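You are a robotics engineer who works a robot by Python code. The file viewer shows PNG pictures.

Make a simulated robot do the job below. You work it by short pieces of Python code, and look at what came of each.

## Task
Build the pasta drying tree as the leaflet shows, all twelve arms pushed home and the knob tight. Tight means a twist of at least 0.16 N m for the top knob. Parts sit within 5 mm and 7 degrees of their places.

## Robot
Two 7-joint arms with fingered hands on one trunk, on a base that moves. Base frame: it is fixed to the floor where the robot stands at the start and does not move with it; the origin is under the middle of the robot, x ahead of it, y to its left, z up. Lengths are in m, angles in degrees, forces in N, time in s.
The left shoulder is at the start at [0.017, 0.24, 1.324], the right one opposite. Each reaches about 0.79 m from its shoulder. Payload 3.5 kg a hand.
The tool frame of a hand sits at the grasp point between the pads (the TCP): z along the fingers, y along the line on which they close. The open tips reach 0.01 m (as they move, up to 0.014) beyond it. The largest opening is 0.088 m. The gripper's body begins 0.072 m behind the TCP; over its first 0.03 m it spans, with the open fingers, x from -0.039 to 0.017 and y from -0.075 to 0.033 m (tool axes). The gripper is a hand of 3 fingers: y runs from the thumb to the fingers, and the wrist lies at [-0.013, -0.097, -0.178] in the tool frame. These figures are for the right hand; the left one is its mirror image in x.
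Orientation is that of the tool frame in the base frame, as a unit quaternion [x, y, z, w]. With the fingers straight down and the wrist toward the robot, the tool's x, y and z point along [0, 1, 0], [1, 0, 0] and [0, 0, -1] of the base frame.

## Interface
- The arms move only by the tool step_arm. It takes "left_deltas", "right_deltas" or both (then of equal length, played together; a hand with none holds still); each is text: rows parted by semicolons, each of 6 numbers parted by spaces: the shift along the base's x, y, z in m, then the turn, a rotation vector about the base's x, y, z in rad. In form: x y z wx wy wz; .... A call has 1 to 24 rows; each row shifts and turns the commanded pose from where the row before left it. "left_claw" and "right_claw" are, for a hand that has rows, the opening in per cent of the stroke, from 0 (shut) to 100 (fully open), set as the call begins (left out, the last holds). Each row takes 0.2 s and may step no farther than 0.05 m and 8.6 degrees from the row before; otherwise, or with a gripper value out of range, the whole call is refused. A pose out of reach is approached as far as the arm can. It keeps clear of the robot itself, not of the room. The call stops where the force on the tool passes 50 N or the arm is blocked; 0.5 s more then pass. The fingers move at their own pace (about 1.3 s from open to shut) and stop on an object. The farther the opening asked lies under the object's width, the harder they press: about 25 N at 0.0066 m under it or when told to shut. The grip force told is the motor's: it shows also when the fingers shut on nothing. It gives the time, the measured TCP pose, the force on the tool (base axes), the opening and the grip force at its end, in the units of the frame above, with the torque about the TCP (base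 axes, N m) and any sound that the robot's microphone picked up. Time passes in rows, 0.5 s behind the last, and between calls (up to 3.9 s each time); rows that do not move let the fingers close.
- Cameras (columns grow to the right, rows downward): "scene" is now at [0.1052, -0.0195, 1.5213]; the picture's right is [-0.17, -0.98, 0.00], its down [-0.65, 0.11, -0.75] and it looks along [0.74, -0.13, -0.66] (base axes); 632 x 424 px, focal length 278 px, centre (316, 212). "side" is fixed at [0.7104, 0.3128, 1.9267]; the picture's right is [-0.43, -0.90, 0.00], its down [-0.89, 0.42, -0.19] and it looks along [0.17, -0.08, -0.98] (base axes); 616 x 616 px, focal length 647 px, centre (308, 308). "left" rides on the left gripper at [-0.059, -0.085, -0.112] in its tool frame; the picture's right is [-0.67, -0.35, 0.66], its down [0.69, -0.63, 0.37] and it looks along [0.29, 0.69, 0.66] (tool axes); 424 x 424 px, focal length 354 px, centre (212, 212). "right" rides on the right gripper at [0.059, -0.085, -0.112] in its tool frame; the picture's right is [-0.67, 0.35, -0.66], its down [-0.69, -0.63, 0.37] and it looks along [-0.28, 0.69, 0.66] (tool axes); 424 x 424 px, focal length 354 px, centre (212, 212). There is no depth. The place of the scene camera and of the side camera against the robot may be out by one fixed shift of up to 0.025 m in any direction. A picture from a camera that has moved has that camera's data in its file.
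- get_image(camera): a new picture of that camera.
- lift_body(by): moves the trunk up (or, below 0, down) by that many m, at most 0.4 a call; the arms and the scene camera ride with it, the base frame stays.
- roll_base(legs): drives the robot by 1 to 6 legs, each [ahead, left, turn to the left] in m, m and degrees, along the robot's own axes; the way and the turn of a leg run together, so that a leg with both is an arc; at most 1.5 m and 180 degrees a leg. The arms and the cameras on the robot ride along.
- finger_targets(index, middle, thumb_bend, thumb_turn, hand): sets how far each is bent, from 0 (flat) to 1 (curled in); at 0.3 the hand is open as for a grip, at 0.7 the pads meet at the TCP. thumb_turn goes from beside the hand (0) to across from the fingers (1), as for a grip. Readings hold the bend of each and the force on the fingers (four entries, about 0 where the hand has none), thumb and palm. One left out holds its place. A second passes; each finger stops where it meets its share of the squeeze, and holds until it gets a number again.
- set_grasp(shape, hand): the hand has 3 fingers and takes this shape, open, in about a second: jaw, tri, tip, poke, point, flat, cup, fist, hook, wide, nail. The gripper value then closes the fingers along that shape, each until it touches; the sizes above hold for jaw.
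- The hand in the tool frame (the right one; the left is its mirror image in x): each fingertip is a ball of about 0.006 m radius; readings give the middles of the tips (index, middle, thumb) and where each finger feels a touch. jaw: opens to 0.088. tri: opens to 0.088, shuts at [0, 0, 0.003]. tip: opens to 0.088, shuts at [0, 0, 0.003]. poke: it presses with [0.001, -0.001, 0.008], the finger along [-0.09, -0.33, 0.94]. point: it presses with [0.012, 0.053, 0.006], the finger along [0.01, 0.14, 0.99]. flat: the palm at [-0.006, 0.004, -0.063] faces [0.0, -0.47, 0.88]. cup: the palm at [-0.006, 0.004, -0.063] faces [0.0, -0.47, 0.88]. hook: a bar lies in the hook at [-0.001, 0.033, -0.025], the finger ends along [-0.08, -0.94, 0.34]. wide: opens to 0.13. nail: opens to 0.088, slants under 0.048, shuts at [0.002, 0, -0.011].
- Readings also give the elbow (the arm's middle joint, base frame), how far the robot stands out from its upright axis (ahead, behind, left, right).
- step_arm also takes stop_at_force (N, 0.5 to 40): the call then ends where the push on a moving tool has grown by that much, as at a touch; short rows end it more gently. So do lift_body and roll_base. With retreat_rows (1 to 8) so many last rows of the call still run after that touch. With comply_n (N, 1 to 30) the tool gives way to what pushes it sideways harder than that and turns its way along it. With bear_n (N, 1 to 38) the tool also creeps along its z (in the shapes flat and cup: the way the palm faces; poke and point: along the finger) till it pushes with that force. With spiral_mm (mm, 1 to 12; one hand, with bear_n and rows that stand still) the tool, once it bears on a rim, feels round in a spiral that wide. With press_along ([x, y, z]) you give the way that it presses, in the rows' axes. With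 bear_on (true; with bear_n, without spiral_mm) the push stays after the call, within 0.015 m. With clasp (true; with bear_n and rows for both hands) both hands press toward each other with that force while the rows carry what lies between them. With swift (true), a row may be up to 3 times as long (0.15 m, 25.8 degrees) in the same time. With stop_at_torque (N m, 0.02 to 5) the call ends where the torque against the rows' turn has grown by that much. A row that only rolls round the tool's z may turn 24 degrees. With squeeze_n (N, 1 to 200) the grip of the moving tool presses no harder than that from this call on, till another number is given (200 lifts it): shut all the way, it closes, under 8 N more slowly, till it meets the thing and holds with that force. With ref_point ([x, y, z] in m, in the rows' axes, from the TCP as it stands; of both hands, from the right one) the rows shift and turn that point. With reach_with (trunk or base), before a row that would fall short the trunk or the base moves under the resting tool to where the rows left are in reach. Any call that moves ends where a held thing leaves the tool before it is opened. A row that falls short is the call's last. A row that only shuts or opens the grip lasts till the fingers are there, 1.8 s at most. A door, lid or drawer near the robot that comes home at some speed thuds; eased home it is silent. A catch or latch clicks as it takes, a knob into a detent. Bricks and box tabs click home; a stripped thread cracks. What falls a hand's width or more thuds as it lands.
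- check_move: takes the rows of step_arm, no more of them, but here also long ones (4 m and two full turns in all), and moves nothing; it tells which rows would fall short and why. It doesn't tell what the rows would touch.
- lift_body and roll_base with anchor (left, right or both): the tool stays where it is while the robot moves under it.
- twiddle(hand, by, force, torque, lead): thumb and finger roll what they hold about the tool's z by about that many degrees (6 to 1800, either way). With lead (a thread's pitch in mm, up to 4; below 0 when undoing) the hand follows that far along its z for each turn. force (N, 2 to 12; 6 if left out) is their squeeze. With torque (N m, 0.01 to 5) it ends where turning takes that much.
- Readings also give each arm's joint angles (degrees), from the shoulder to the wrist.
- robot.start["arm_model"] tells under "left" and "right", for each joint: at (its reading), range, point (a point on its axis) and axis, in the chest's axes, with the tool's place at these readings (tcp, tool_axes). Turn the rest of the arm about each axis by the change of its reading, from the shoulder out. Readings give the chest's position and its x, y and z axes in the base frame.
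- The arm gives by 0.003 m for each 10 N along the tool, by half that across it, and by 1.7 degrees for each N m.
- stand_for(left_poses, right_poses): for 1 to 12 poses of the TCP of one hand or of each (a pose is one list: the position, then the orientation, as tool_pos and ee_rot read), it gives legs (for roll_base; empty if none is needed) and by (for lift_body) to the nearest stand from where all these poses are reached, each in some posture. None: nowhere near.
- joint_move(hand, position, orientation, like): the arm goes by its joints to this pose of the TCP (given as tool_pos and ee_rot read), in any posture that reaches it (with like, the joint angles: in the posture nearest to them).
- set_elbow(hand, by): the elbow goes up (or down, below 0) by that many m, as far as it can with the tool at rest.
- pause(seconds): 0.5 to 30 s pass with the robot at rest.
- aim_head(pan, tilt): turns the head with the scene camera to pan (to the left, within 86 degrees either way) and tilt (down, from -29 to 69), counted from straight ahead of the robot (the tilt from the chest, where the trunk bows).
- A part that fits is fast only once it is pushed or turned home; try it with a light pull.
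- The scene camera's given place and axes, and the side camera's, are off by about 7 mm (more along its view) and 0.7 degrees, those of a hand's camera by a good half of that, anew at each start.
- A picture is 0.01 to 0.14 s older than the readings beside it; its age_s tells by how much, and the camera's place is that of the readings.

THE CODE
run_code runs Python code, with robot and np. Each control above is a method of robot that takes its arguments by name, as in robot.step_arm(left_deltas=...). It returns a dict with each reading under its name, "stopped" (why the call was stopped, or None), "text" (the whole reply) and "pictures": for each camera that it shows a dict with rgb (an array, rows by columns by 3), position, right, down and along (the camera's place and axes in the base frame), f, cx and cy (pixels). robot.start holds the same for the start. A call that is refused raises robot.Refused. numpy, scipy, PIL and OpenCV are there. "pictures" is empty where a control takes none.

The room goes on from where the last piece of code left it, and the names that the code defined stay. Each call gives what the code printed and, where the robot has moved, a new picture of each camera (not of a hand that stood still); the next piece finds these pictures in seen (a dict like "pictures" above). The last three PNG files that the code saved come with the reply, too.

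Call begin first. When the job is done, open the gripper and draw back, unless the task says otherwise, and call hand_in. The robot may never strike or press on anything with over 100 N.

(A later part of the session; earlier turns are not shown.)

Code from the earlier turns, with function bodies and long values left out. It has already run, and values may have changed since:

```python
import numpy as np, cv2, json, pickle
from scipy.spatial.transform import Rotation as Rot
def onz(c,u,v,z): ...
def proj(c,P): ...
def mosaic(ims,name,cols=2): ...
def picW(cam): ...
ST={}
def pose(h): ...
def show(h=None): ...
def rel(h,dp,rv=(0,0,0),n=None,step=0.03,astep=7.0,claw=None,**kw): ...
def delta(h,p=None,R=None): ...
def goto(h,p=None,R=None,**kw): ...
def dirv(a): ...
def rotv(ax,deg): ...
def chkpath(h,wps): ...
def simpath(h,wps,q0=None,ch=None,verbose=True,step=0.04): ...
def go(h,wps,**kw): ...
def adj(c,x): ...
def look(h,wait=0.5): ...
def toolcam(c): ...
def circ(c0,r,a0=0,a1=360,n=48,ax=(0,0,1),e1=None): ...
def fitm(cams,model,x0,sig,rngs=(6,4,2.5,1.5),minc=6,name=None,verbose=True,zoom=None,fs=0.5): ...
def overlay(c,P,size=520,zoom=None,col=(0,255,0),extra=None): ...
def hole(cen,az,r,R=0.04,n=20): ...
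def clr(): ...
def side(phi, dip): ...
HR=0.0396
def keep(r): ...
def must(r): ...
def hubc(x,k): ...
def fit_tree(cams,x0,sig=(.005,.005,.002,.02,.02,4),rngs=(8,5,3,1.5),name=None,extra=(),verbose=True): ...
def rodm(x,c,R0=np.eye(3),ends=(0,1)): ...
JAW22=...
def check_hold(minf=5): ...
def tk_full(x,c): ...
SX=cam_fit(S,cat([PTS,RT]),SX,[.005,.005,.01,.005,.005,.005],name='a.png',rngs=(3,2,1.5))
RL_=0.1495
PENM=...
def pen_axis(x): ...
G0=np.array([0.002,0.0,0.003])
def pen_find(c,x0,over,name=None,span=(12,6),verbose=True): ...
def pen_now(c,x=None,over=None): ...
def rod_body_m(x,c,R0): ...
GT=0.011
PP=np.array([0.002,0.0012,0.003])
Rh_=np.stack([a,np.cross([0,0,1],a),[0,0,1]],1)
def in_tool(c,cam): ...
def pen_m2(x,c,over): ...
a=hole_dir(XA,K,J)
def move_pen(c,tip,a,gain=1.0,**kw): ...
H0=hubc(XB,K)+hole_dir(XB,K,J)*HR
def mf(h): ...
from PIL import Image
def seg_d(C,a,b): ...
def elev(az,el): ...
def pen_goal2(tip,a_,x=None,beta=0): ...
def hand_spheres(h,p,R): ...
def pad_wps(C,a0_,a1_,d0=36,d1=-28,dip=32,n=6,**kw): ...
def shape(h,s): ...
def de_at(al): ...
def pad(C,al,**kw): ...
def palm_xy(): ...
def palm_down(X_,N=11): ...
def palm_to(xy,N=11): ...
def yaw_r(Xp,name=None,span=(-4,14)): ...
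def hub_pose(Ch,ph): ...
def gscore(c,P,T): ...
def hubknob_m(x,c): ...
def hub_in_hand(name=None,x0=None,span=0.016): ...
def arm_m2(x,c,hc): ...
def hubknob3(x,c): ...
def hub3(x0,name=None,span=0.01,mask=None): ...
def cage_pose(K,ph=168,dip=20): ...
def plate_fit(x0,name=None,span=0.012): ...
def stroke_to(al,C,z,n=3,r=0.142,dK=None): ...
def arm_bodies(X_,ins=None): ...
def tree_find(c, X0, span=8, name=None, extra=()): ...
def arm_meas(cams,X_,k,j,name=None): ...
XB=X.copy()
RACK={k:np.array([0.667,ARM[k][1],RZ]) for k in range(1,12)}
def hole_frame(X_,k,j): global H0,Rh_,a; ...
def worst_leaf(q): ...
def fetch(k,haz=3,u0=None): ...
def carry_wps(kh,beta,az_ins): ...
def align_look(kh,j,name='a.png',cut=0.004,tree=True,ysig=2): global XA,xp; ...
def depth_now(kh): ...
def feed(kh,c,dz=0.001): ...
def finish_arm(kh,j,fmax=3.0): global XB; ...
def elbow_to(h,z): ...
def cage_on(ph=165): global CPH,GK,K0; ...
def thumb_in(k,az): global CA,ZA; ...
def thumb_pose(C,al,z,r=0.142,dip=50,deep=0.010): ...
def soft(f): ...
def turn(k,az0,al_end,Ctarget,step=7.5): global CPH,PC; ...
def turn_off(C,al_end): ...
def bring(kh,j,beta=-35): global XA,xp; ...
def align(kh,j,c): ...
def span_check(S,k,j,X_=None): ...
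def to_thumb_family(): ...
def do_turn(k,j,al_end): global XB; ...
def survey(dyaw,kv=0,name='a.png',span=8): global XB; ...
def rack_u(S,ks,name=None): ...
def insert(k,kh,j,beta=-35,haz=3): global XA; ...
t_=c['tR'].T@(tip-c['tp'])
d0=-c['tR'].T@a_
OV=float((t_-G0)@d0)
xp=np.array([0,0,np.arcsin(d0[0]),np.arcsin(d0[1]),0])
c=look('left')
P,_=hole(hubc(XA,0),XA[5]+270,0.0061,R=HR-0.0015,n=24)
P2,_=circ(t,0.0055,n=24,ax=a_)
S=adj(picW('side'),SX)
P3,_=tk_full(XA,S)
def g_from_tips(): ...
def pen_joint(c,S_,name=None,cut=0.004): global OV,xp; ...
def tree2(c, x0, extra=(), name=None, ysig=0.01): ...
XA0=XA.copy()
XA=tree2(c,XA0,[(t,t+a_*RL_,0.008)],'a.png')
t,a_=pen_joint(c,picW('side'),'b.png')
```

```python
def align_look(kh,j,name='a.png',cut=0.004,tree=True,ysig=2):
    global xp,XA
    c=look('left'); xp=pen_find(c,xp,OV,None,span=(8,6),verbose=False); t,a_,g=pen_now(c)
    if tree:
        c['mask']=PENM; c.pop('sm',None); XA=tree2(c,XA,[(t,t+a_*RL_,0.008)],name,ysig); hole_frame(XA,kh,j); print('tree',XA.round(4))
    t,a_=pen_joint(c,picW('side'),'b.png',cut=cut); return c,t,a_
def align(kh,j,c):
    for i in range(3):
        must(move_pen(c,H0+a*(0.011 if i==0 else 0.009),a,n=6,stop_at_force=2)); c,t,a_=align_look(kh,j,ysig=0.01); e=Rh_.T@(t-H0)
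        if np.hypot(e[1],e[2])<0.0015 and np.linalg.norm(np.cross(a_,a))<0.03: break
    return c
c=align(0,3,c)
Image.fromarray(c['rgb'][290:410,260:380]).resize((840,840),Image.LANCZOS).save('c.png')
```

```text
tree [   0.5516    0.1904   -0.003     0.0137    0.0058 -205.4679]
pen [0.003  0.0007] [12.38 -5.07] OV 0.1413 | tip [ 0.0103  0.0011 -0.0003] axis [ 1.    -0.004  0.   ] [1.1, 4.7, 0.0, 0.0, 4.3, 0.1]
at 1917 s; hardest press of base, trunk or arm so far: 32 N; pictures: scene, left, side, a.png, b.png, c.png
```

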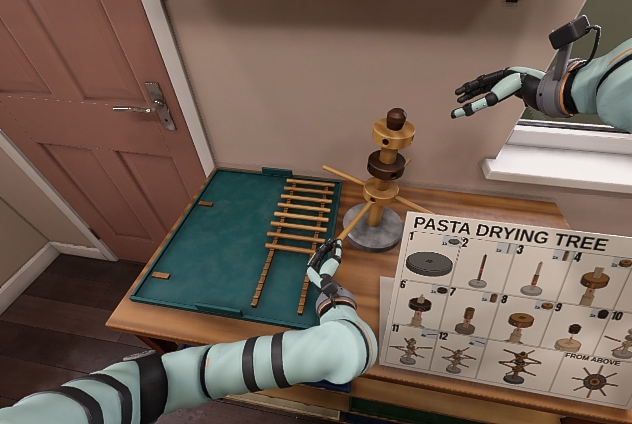

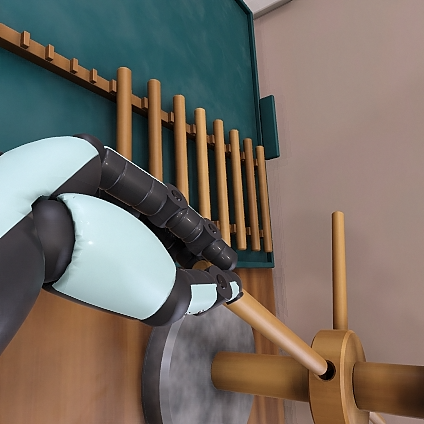

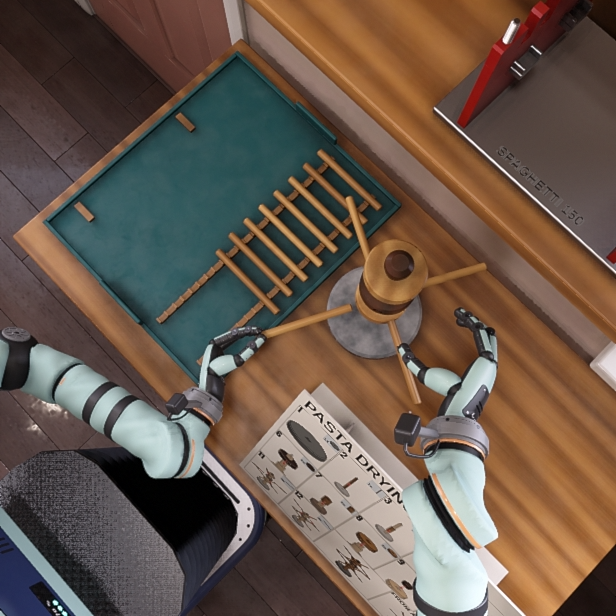

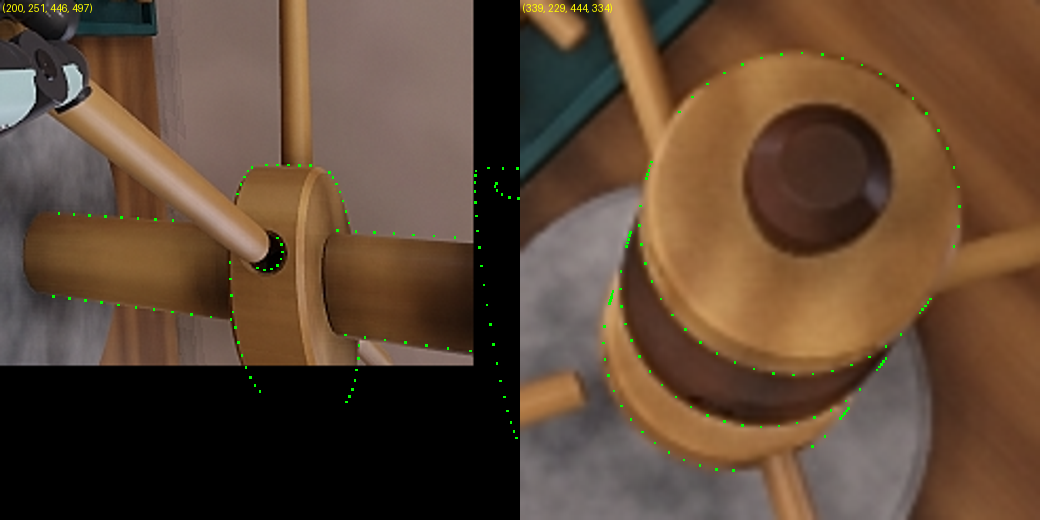

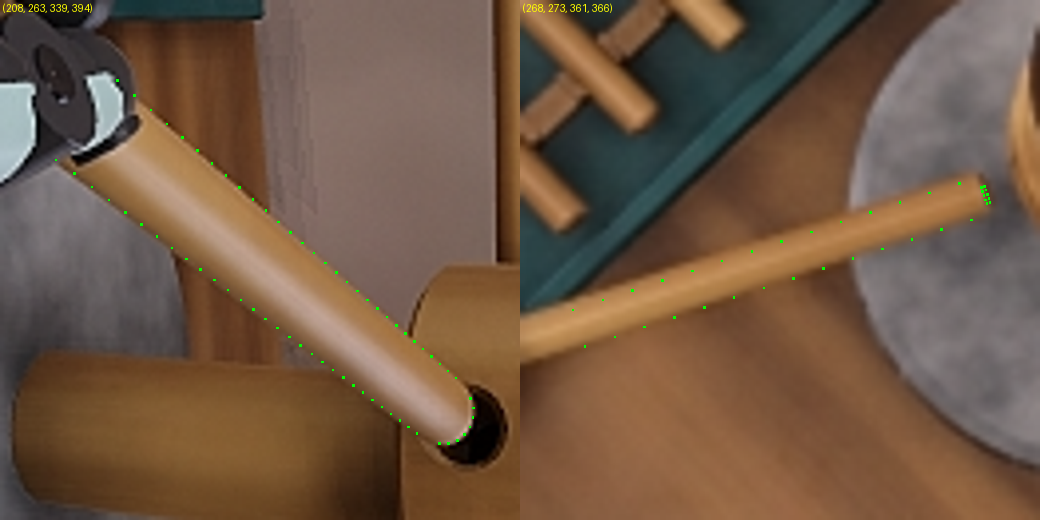

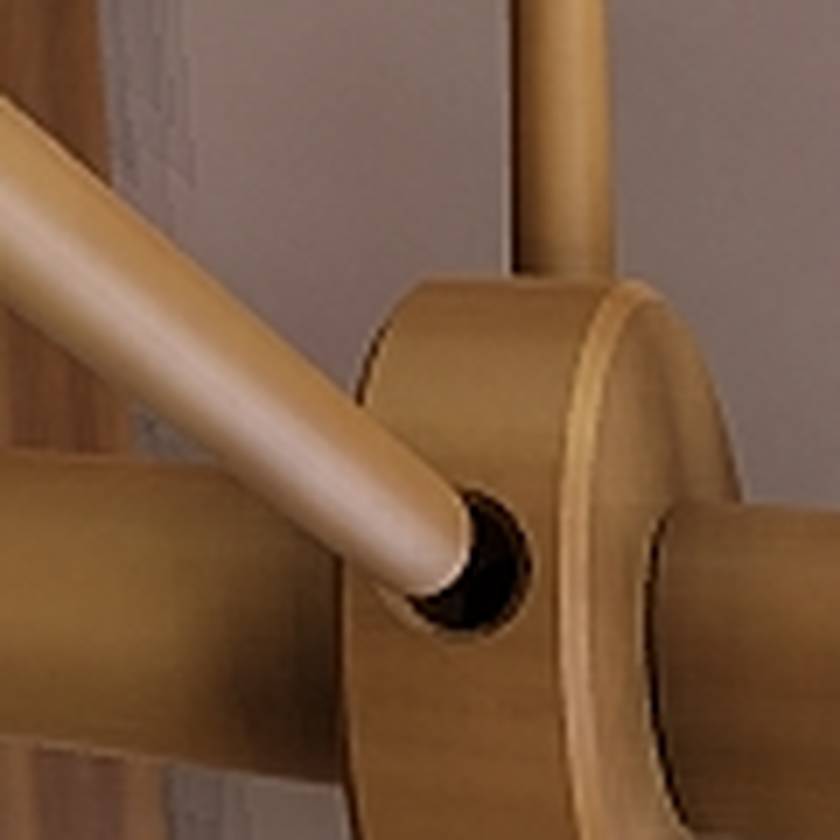

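```python
feed(0,c,dz=0.0015); finish_arm(0,3,fmax=2.0)
S=adj(picW('side'),SX); S['far']=True; S.pop('mask',None); span_check(S,0,0); span_check(S,0,1)
```

```text
depth 5.1 hub shift [-3.5 -1.2 -0.9] F [0.  0.6 0.8] [1.1, 4.7, 0.0, 0.0, 4.4, 0.1]
depth 21.7 hub shift [-0.8 -0.5 -0.4] F [ 0.1 -0.4 -0.2] [1.2, 4.7, 0.1, 0.0, 4.5, 0.0]
   [0.42 0.19 0.17]   [0.87 0.43 0.82]   [2.23 0.43 0.92]
depth 22.4 hub shift [-5.5 -1.1  0.2] F [ 2.8 -0.1  1.8] [1.5, 4.9, 0.1, 0.0, 6.0, 0.1]
   [3.7  0.51 1.84]
depth 21.9 hub shift [-6.6 -1.2  1. ] F [3.5 0.  2.2] [1.5, 4.9, 0.1, 0.0, 6.3, 0.0]
tree [   0.5493    0.1885   -0.0038   -0.0028    0.0138 -205.4668]
arm 0 2 az-hole 1.9 el -2.2 r 0.1647
arm 0 3 az-hole 0.1 el -2.2 r 0.1682
arm 0 0 az-hole -1.4 el -2.2 r 0.1665
arm 0 2 az-hole 1.8 el -2.2 r 0.1648
span 0 0: 0.3309
arm 0 1 az-hole -0.0 el -2.3 r 0.1620
arm 0 3 az-hole 0.1 el -2.2 r 0.1682
span 0 1: 0.3300
at 1935 s; hardest press of base, trunk or arm so far: 32 N; pictures: scene, left, side, a.png, b.png
```

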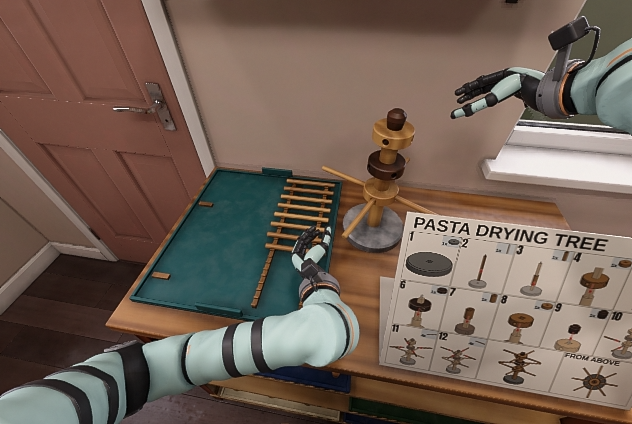

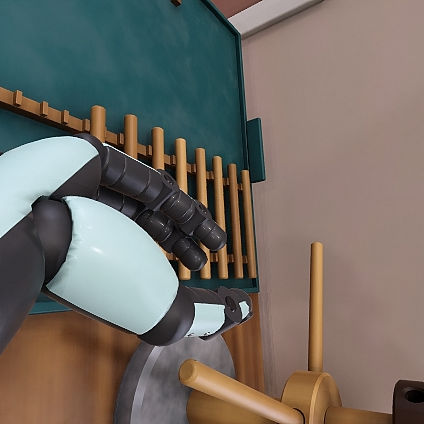

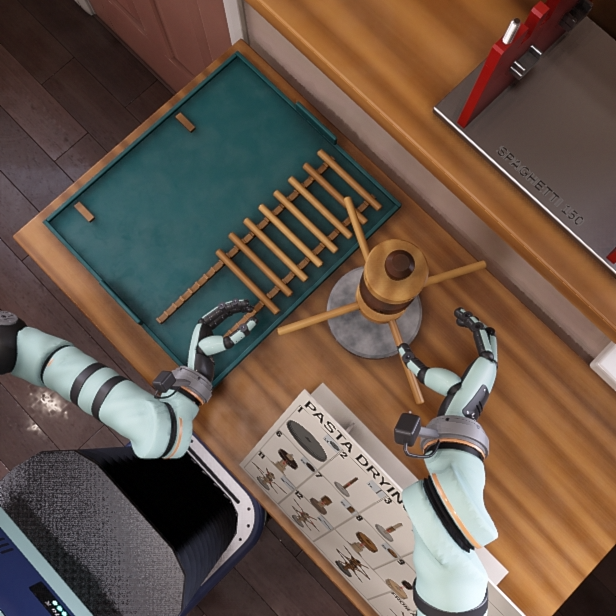

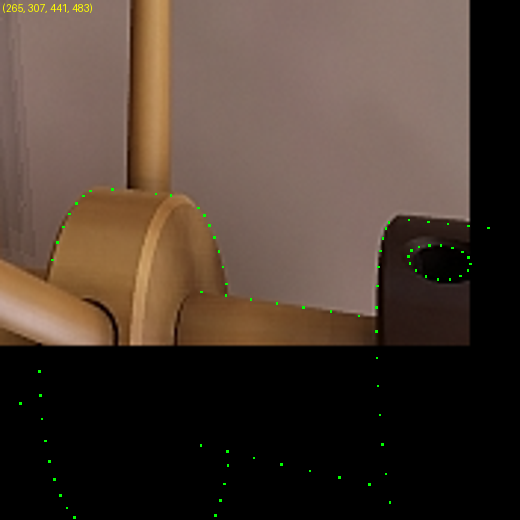

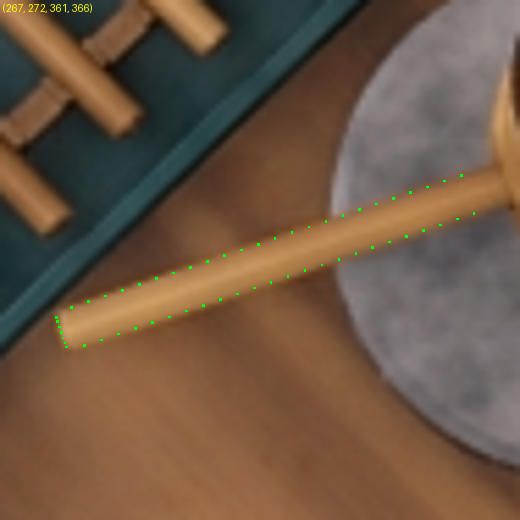

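```python
def bring(kh,j,beta=-35):
    global XA,xp
    hole_frame(XB,kh,j); az=np.degrees(np.arctan2(a[1],a[0])); print('hole az %.1f'%az)
    c=look('left'); xp=pen_find(c,xp,OV,None,span=(8,4))
    x=xp.copy(); x[2]=0; x[3]=0; z=H0[2]
    t,_,_=pen_now(c)
    w1=[pen_goal2([0.72,max(t[1],0.32),0.895],elev(12,18),x=x)]
    if t[1]<0.3: w1=[pen_goal2([0.70,t[1]+0.02,0.885],elev(8,18),x=x)]+w1
    must(go('left',w1,step=0.015,astep=4,stop_at_force=4)); check_hold(3)
    if ST['left_elbow'][2]<1.17: keep(robot.set_elbow(hand='left',by=float(1.2-ST['left_elbow'][2])))
    print(ST['left_joint angles'])
    da=float(np.clip(40-az,-12,10))
    w2=[pen_goal2([0.715,0.315,z+0.008],elev(min(36,az+8),2),x=x,beta=beta*0.4)]
    w3=[pen_goal2(hubc(XB,kh)+dirv(az+da)*0.11+[0,0,0.004],elev(az+da*0.8,0),x=x,beta=beta*0.8),pen_goal2(H0+a*0.032,a,x=x,beta=beta)]
    tx=chkpath('left',w2+w3+[pen_goal2(H0-a*0.04,a,x=x,beta=beta)]); assert 'every row' in tx,tx
    must(go('left',w2,step=0.015,astep=4,stop_at_force=4)); check_hold(3)
    c=look('left'); xp=pen_find(c,np.r_[xp[:2],np.radians(0),0,0],OV,None,span=(14,6)); assert abs(np.degrees(xp[2]))<14
    must(go('left',w3,step=0.015,astep=4,stop_at_force=4)); check_hold(3); print(ST['left_joint angles']); clr()
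    XA=XB.copy(); return align_look(kh,j)
must(rel('left',[0.07,0.02,0.02],n=4,stop_at_force=3))
XB[:5]=[0.5505,0.190,-0.003,0,0]
fetch(4); c,t,a_=bring(1,3,beta=-15); c=align(1,3,c)
Image.fromarray(c['rgb'][230:390,264:424]).resize((800,800),Image.LANCZOS).save('c.png')
```

```text
tip [0.6669 0.3112 0.8437] d [-0.0201 -0.0002 -0.0031]
0.0027 [4.8, 1.1, 0.0, 0.1, 4.2, 0.1] [[-0.003, 0.0042, 0.0068], [0.0066, 0.005, 0.0022], [0.0006, -0.0068, 0.0035]] [-1.2 -1.9  2.4]
pen: g [0.0021 0.0008] ang [-9.14 -3.25] dover 0.0001 open 0.0031 [1.8, 2.8, 0.1, 0.0, 3.4, 0.0]
hole az 19.5
pen: g [0.0044 0.0007] ang [-4.34 -3.64] dover 0.0000 open 0.0018 [1.6, 6.7, 0.0, 0.0, 7.1, 0.1]
[40.6, 78.8, -75.6, 98.9, 53.7, 28.5, 82.7]
STOPPED: stopped in row 2 (left hand): the held thing left the tool; the commanded pose is now the measured one
NOTE: heard: thud
Traceback (most recent call last):
  File "code292", line 23, in <module>
    fetch(4); c,t,a_=bring(1,3,beta=-15); c=align(1,3,c)
                     ~~~~~^^^^^^^^^^^^^^
  File "code292", line 17, in bring
    must(go('left',w2,step=0.015,astep=4,stop_at_force=4)); check_hold(3)
    ~~~~^^^^^^^^^^^^^^^^^^^^^^^^^^^^^^^^^^^^^^^^^^^^^^^^^^
  File "code130", line 2, in must
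    assert r is not None and not r['stopped'], 'stopped or not run'
           ^^^^^^^^^^^^^^^^^^^^^^^^^^^^^^^^^^
AssertionError: stopped or not run
at 1963 s; hardest press of base, trunk or arm so far: 32 N; pictures: scene, left, side
```

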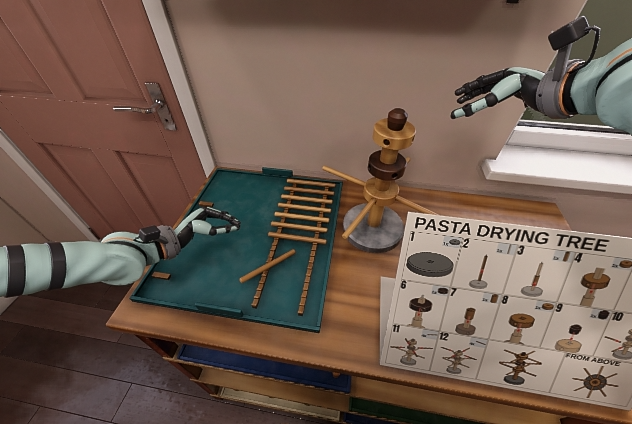

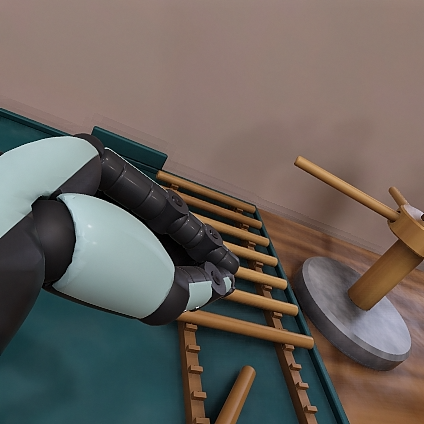

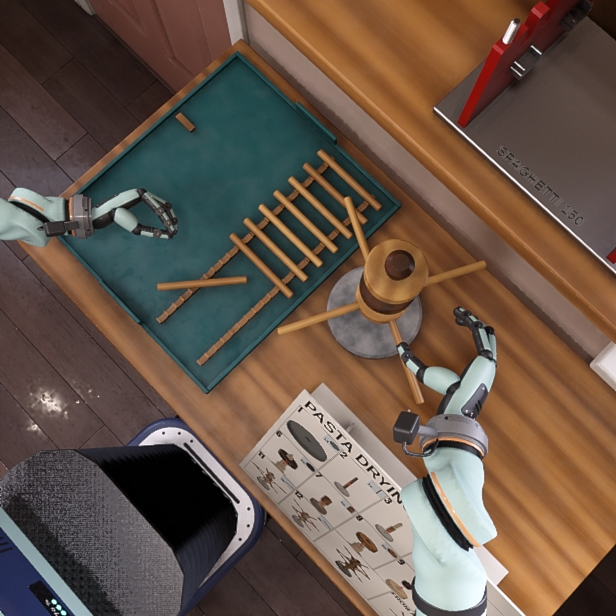

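```python
S=adj(picW('side'),SX); S.pop('mask',None)
e1=onz(S,158,287,0.858); e2=onz(S,246,281,0.834); print(e1,e2,np.linalg.norm(e1-e2))
af=(e1-e2)/np.linalg.norm(e1-e2); azf=np.degrees(np.arctan2(af[1],af[0])); print(azf)
Rv=side(azf,30); pv=e1+af*0.03+[0,0,0.035]-Rv@PP
wps=[(np.r_[pv[:2],0.97],Rv),(pv,Rv)]; simpath('left',wps); print(chkpath('left',wps))
```

```text
[0.8265 0.4229 0.858 ] [0.7385 0.3094 0.834 ] 0.14565034938155658
52.207142621614075
   [0.845 0.448 0.97 ] [-16.  49. -16. 141. 148.  61. -67.] err 0.002 1.1 {'counter': 0.127, 'wall': 0.363, 'shelf': 0.428, 'leaf': 0.281, 'tray': 0.093, 'post': 0.285} elbow [1.04 0.86 1.02]
   [0.845 0.448 0.901] [-18.  42. -20. 130. 142.  50. -61.] err 0.000 0.0 {'counter': 0.064, 'wall': 0.442, 'shelf': 0.507, 'leaf': 0.277, 'tray': 0.03, 'post': 0.31} elbow [1.01 0.88 1.  ]
every row is in reach
left fingertips at the last pose, as now bent (base frame): [[1.05, 0.467, 0.904], [1.056, 0.472, 0.893], [1.046, 0.472, 0.899]]
at 1963 s; hardest press of base, trunk or arm so far: 32 N; pictures: scene, side
```

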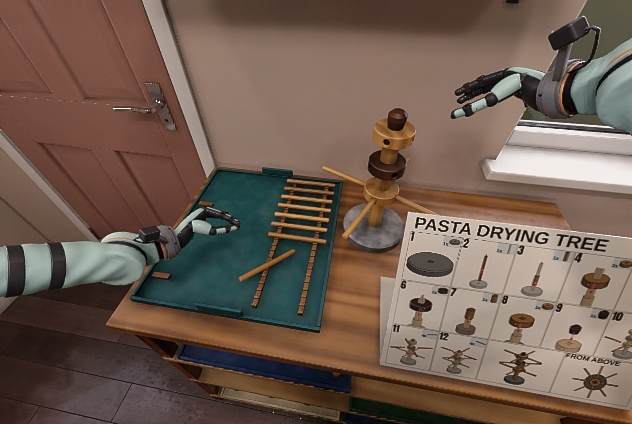

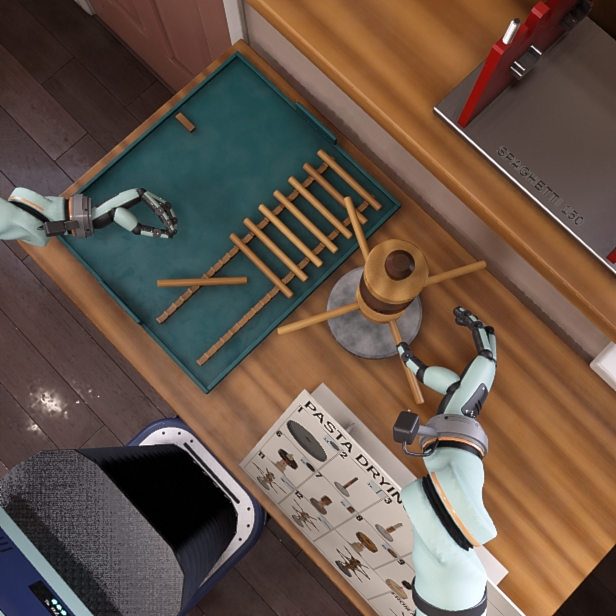

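```python
S=adj(picW('side'),SX); S.pop('mask',None)
e1=onz(S,158,283,0.858); e2=onz(S,246,281,0.834); af=(e1-e2)/np.linalg.norm(e1-e2); azf=np.degrees(np.arctan2(af[1],af[0])); print(e1,e2,azf)
Rv=side(azf-3,32); pv=e1+af*0.018+[0,0,0.022]-Rv@PP
must(go('left',[(np.r_[pv[:2],0.95],Rv),(pv,Rv)],claw=21,squeeze_n=200,stop_at_force=3)); show('left'); clr()
c=look('left'); c['mask']=JAW22; S=adj(picW('side'),SX); S.pop('mask',None)
R0_=rotv([0,0,1],azf)@rotv([0,1,0],-8)
xr=fitm([c,S],lambda x,c: rodm(x,c,R0_),np.r_[e2,0,0,0],[.004,.004,.001,.001,.05,.05],rngs=(12,8,4,2.5,1.5),name='a.png')
Tf=xr[:3]; af=(Rot.from_rotvec(xr[3:]).as_matrix()@R0_)[:,0]; print(Tf,Tf+af*RL_,af)
```

```text
[0.8316 0.4184 0.858 ] [0.7385 0.3094 0.834 ] 49.50661308304487
left p [0.8415 0.4338 0.8864] y [ 0.725 -0.688  0.002] z [-0.584 -0.617 -0.528] F [-0.7  0.5 -0.2] T [ 0.02  0.02 -0.01] open 0.0194 grip 0.1 q [23.7, 74.5, -74.0, 127.3, 124.0, 70.7, -19.6]
left {'counter': 0.052, 'wall': 0.425, 'shelf': 0.506, 'leaf': 0.279, 'tray': 0.018, 'post': 0.304} elbow [1.1  0.72 1.13]
right {'counter': 0.282, 'wall': 0.209, 'shelf': 0.132, 'leaf': 0.118, 'tray': 0.376, 'post': 0.069} elbow [0.16 0.55 1.16]
fit [ 0.7408  0.3057  0.8323  0.     -0.1275  0.0313] sd [0.0002 0.0004 0.0004 0.001  0.0075 0.0022] n 140 med|r| 0.27 inl 0.81
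[0.7408 0.3057 0.8323] [0.8299 0.4212 0.8649] [0.5963 0.7725 0.2183]
at 1970 s; hardest press of base, trunk or arm so far: 32 N; pictures: scene, left, side, a.png
```

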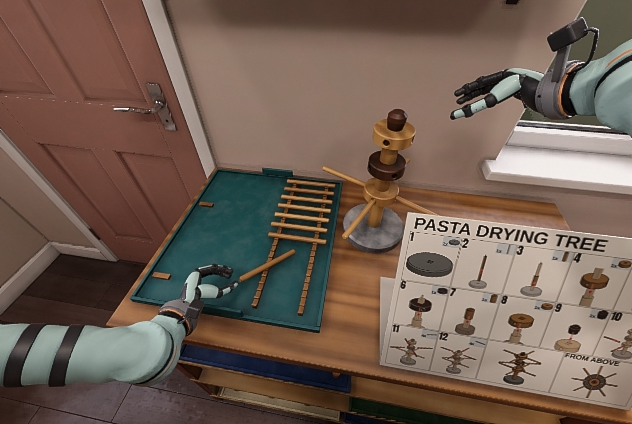

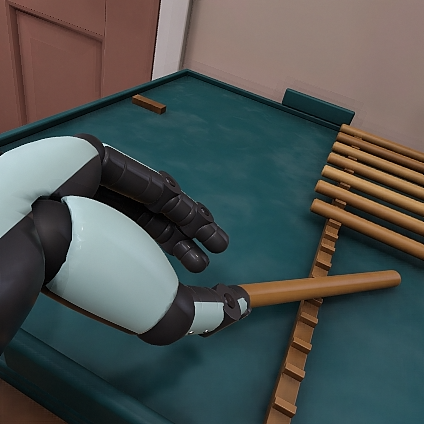

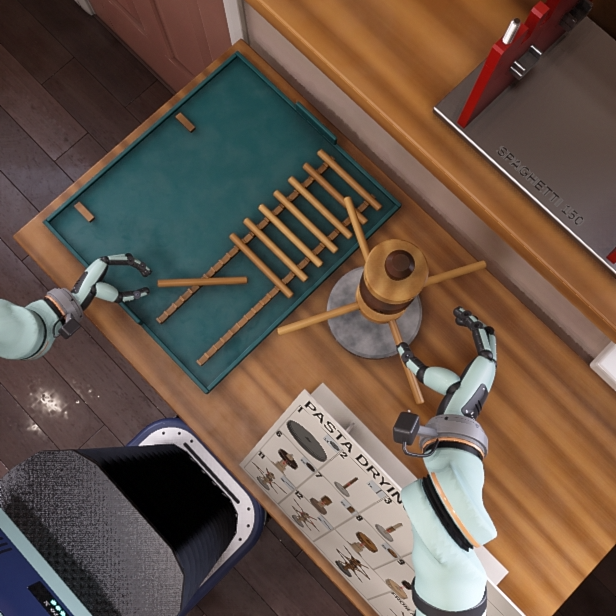

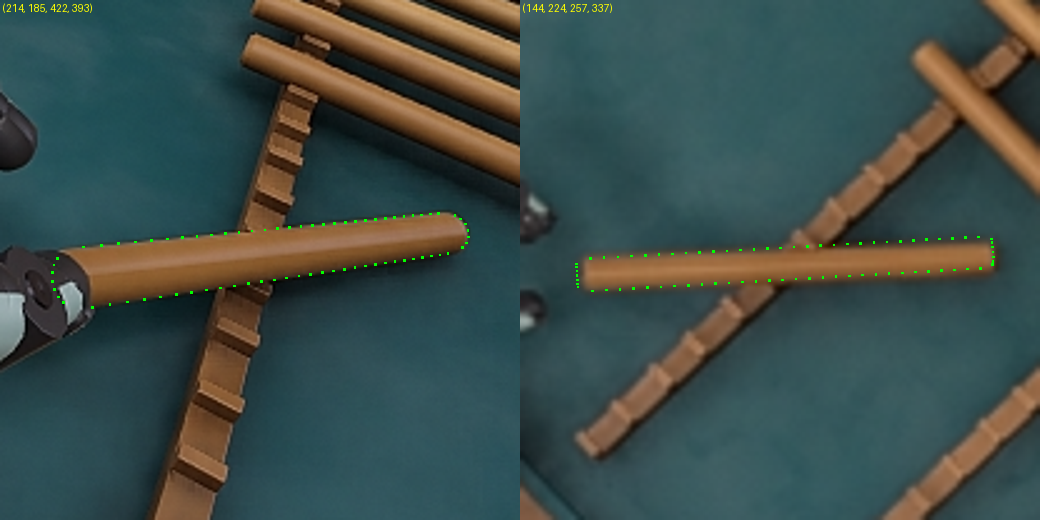

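```python
def grip_state(tag=''):
    f=ST['left_finger forces']; g=g_from_tips(); print(tag,'open',ST['left_opening'],'f',np.array(f)[[0,1,4]],'g',g.round(4),'tips',np.round(np.array(ST['left_fingertips'])[:,:2]*1000,1).tolist()); return f,g
def close_null(sq=4,tries=3):
    for i in range(tries):
        must(rel('left',[0,0,0],n=6,claw=0,squeeze_n=sq)); keep(robot.pause(seconds=0.8)); R=pose('left')[1]; F=R.T@mf('left'); f,g=grip_state('close F(tool) %s'%F.round(1))
        if abs(F[0])<0.8 and abs(F[1])<0.9 and abs(F[2])<1.5: break
        if i==tries-1: break
        must(rel('left',[0,0,0],n=2,claw=17,squeeze_n=200))
        d=np.clip(F*[0.0007,0.0006,0.0006],-0.002,0.002); must(rel('left',R@d,n=2))
    assert f[0]>0.6 and f[1]>0.6 and f[4]>2,f
azf=np.degrees(np.arctan2(af[1],af[0])); Rg=side(azf,28); gp=Tf+af*(RL_-0.0015-GT); PP2=np.array([0.0026,0.0012,0.003])
must(goto('left',gp+af*0.018+[0,0,0.004]-Rg@PP2,Rg,n=4,stop_at_force=2))
c=look('left'); must(rel('left',gp-(c['tp']+c['tR']@PP2),n=8,stop_at_force=1.8)); print(ST['left_finger forces'])
close_null()
c=look('left',0); t_=c['tR'].T@(Tf-c['tp']); d0=-c['tR'].T@af; OV=float((t_-G0)@d0); xp=np.array([0,0,np.arcsin(d0[0]),np.arcsin(d0[1]),0]); print(OV,np.degrees(xp[2:4]))
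must(rel('left',-af*0.0005+[0,0,0.012],delta('left',None,side(azf,24))[1],n=5,ref_point=pose('left')[1]@G0)); grip_state('pivot')
must(rel('left',[0,0,0],n=4,claw=0,squeeze_n=7)); grip_state('7N')
c=look('left',0); xp=pen_find(c,np.array([0,0,np.radians(-6.5),0,0]),OV,'a.png',span=(6,6))
```

```text
[0.0, 0.1, 0.0, 0.0, 0.0, 0.0]
close F(tool) [ 0.  -0.2  0.1] open 0.0 f [0. 0. 0.] g [-0.0007  0.0014] tips [[-5.6, 2.3], [8.3, 1.4], [0.1, -5.5]]
Traceback (most recent call last):
  File "code295", line 15, in <module>
    close_null()
    ~~~~~~~~~~^^
  File "code295", line 11, in close_null
    assert f[0]>0.6 and f[1]>0.6 and f[4]>2,f
           ^^^^^^^^^^^^^^^^^^^^^^^^^^^^^^^^
AssertionError: [0.0, 0.0, 0.0, 0.0, 0.0, 0.0]
at 1977 s; hardest press of base, trunk or arm so far: 32 N; pictures: scene, left, side
```

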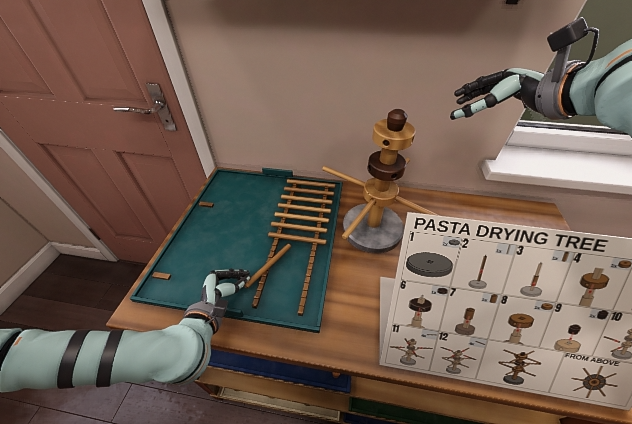

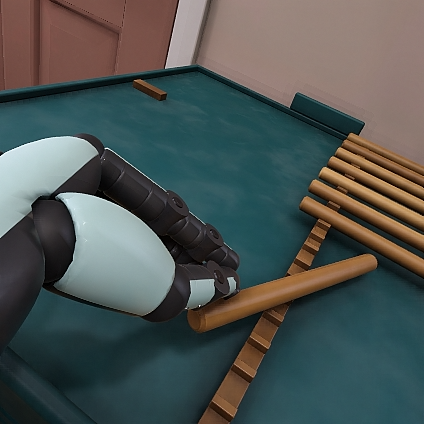

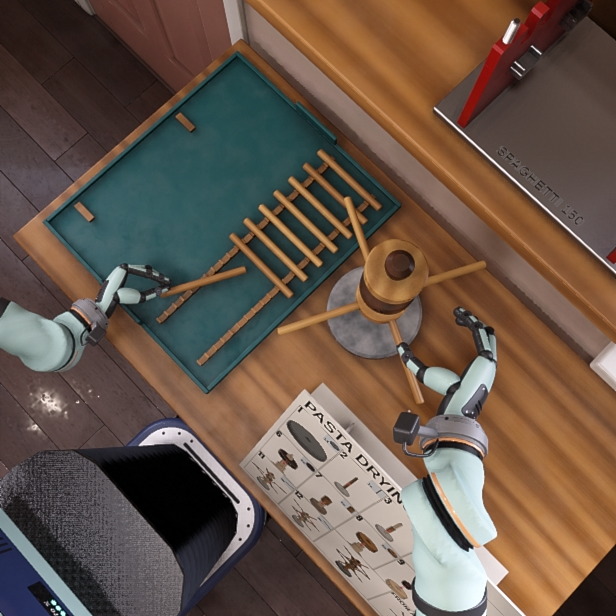

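```python
must(rel('left',[0.012,0.012,0.022],n=4,stop_at_force=2)); must(rel('left',[0,0,0],n=3,claw=21,squeeze_n=200)); keep(robot.pause(seconds=1.5))
c1=look('left'); c1['mask']=JAW22
must(rel('left',[-0.035,0.0,0.02],delta('left',None,side(66,32))[1],n=4,stop_at_force=2))
c2=look('left'); c2['mask']=JAW22; S=adj(picW('side'),SX); S.pop('mask',None)
Image.fromarray(S['rgb'][240:330,140:270]).resize((1040,720),Image.LANCZOS).save('b.png')
mosaic([Image.fromarray(c1['rgb']),Image.fromarray(c2['rgb'])],'a.png')
```

```text
at 1985 s; hardest press of base, trunk or arm so far: 32 N; pictures: scene, left, side, b.png, a.png
```

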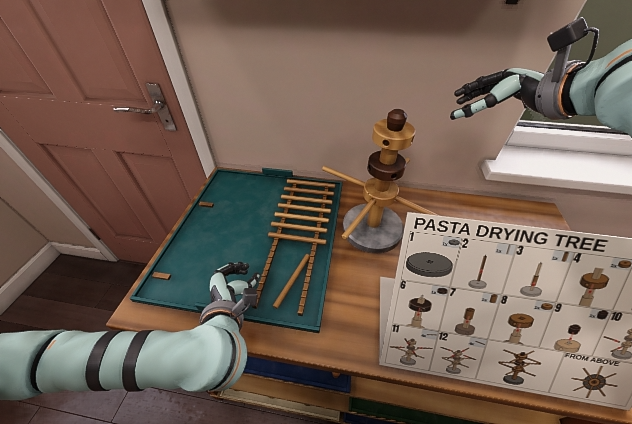

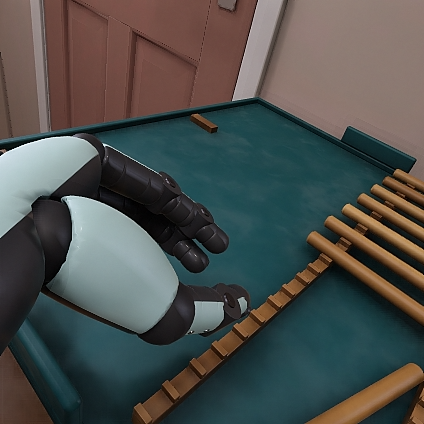

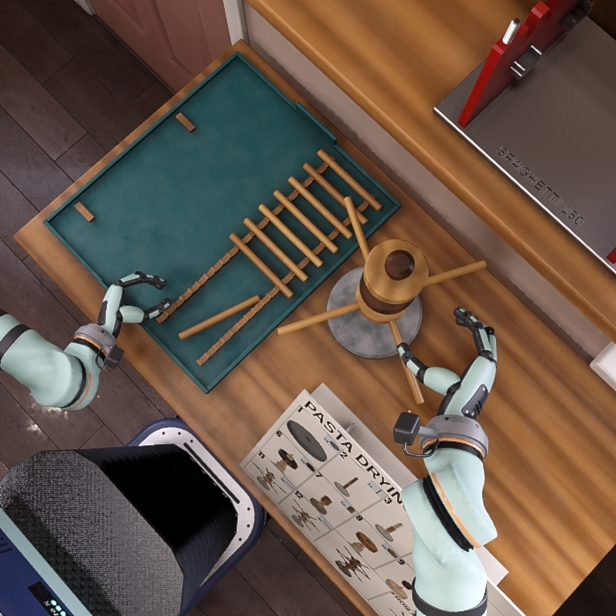

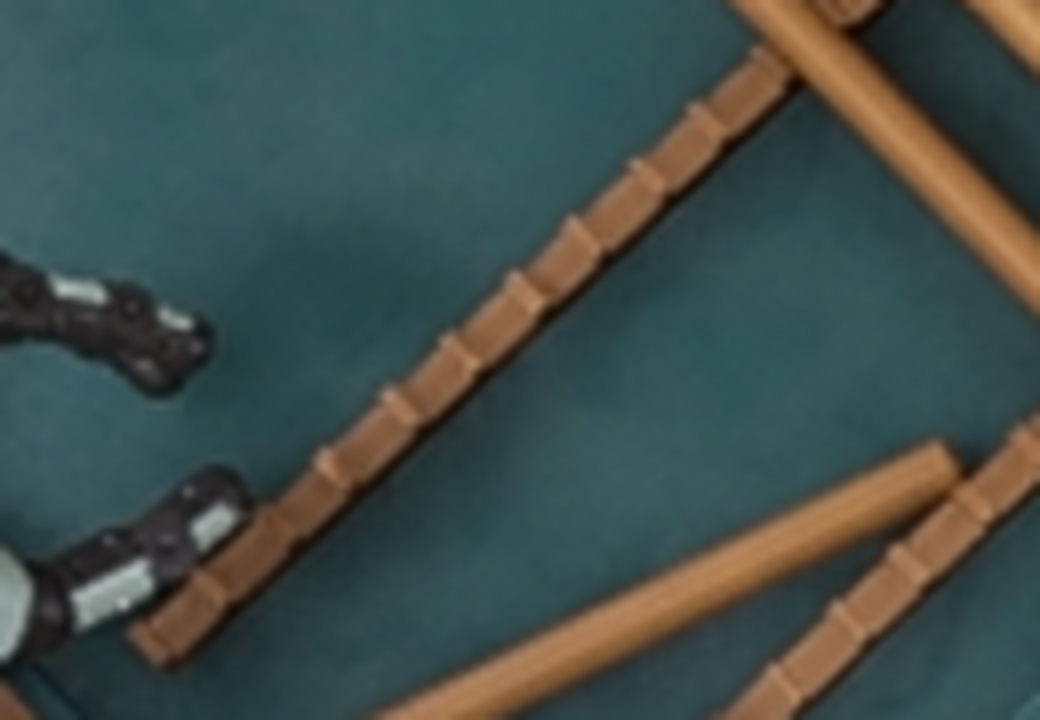

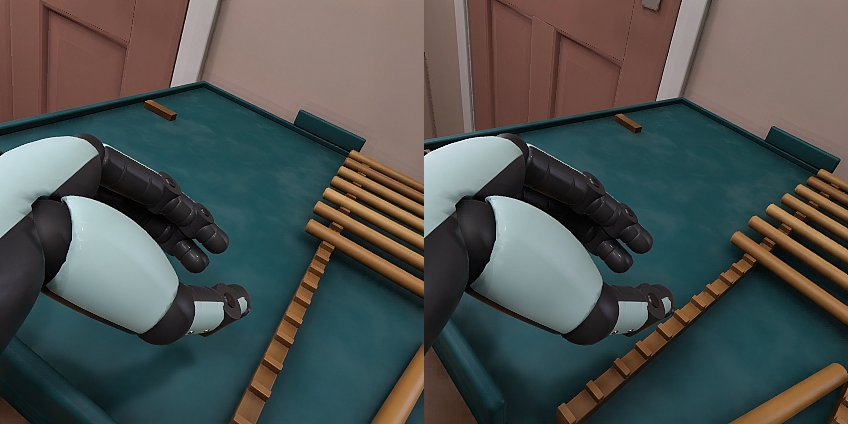

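```python
def grip_rack(k,haz=3,dip=28):
    global xp,OV
    tip=RACK[k].copy(); Rrod=rotv([0,0,1],0.55); a_=Rrod[:,0]; RP=side(haz,dip); gp=tip+a_*(RL_-GT+0.0005); pg=gp-RP@PP2
    must(go('left',[(pg+[0.03,0,0.085],RP),(pg+a_*0.026+[0,0,0.02],RP)],claw=21,squeeze_n=200,stop_at_force=3))
    c=look('left',0); d=gp-(c['tp']+c['tR']@PP2)
    must(rel('left',d+a_*0.021+[0,0,0.003],n=3,stop_at_force=2.5))
    c=look('left'); c['mask']=JAW22
    x=fitm([c],lambda x,c: rod_body_m(x,c,Rrod),np.r_[tip,0,0,0],[.00005,.003,.00005,.001,.0005,.004],rngs=(6,4,2.5,1.5),verbose=False)
    Rr_=Rot.from_rotvec(x[3:]).as_matrix()@Rrod; gp2=x[:3]+Rr_[:,0]*(RL_-GT+0.0005); print('cam dv %.4f'%(gp2[1]-gp[1])); gp[1]=0.4*gp[1]+0.6*gp2[1]
    r=rel('left',gp-(c['tp']+c['tR']@PP2),n=8,stop_at_force=1.8)
    if r['stopped']: print(ST['left_finger forces'],ST.get('left_touch')); must(r)
    close_null()
    c=look('left',0); t_=c['tR'].T@(tip-c['tp']); d0=-c['tR'].T@a_; OV=float((t_-G0)@d0); xp=np.array([0,0,np.arcsin(d0[0]),np.arcsin(d0[1]),0])
    return a_
def pivot_check(a_,haz,sq=7):
    global xp
    must(rel('left',-a_*0.0045+[0,0,0.031],delta('left',None,side(haz,22))[1],n=9,ref_point=pose('left')[1]@G0)); grip_state('pivot'); check_hold(2)
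    must(rel('left',[0,0,0],n=6,claw=0,squeeze_n=sq)); grip_state('7N'); check_hold(3)
    keep(robot.pause(seconds=1.5)); f,g=grip_state('wait')
    c=look('left',0); xp=pen_find(c,np.array([0,0,np.radians(-6.5),xp[3]*0.5,0]),OV,None,span=(6,6))
    T=np.array(ST['left_fingertips']); return f[0]/f[1]>0.42 and T[1,1]-T[0,1]<0.005
RACK.pop(4,None)
must(rel('left',[0.02,-0.03,0.04],n=3))
a_=grip_rack(5); ok=pivot_check(a_,3); print(ok)
```

```text
cam dv -0.0012
close F(tool) [-1.3  0.3 -0.5] open 0.0022 f [3.9 1.7 3.7] g [-0.      0.0009] tips [[-5.1, 8.1], [9.4, 7.7], [0.8, -9.2]]
close F(tool) [-1.3  0.4 -1.1] open 0.0035 f [2.3 2.  3.2] g [ 0.0017 -0.0004] tips [[-5.3, 6.6], [8.8, 9.8], [0.4, -11.3]]
close F(tool) [ 0.1  0.  -0.4] open 0.0034 f [1.3 3.3 3.6] g [0.0013 0.0007] tips [[-5.9, 5.6], [9.4, 9.2], [-0.9, -8.9]]
pivot open 0.0033 f [0.5 3.3 3.5] g [0.0013 0.0007] tips [[-5.4, 6.5], [9.4, 9.2], [-0.9, -8.9]]
7N open 0.0026 f [1.1 4.5 4.8] g [0.0012 0.0011] tips [[-5.4, 6.5], [9.4, 9.2], [-1.6, -7.9]]
wait open 0.0031 f [0.9 4.7 5. ] g [0.0026 0.0002] tips [[-4.6, 4.8], [10.3, 8.8], [-1.0, -8.4]]
pen: g [0.0053 0.0046] ang [-9.74 -3.41] dover 0.0000 open 0.0031 [0.9, 4.7, 0.1, 0.0, 5.0, 0.0]
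False
at 2014 s; hardest press of base, trunk or arm so far: 32 N; pictures: scene, left, side
```

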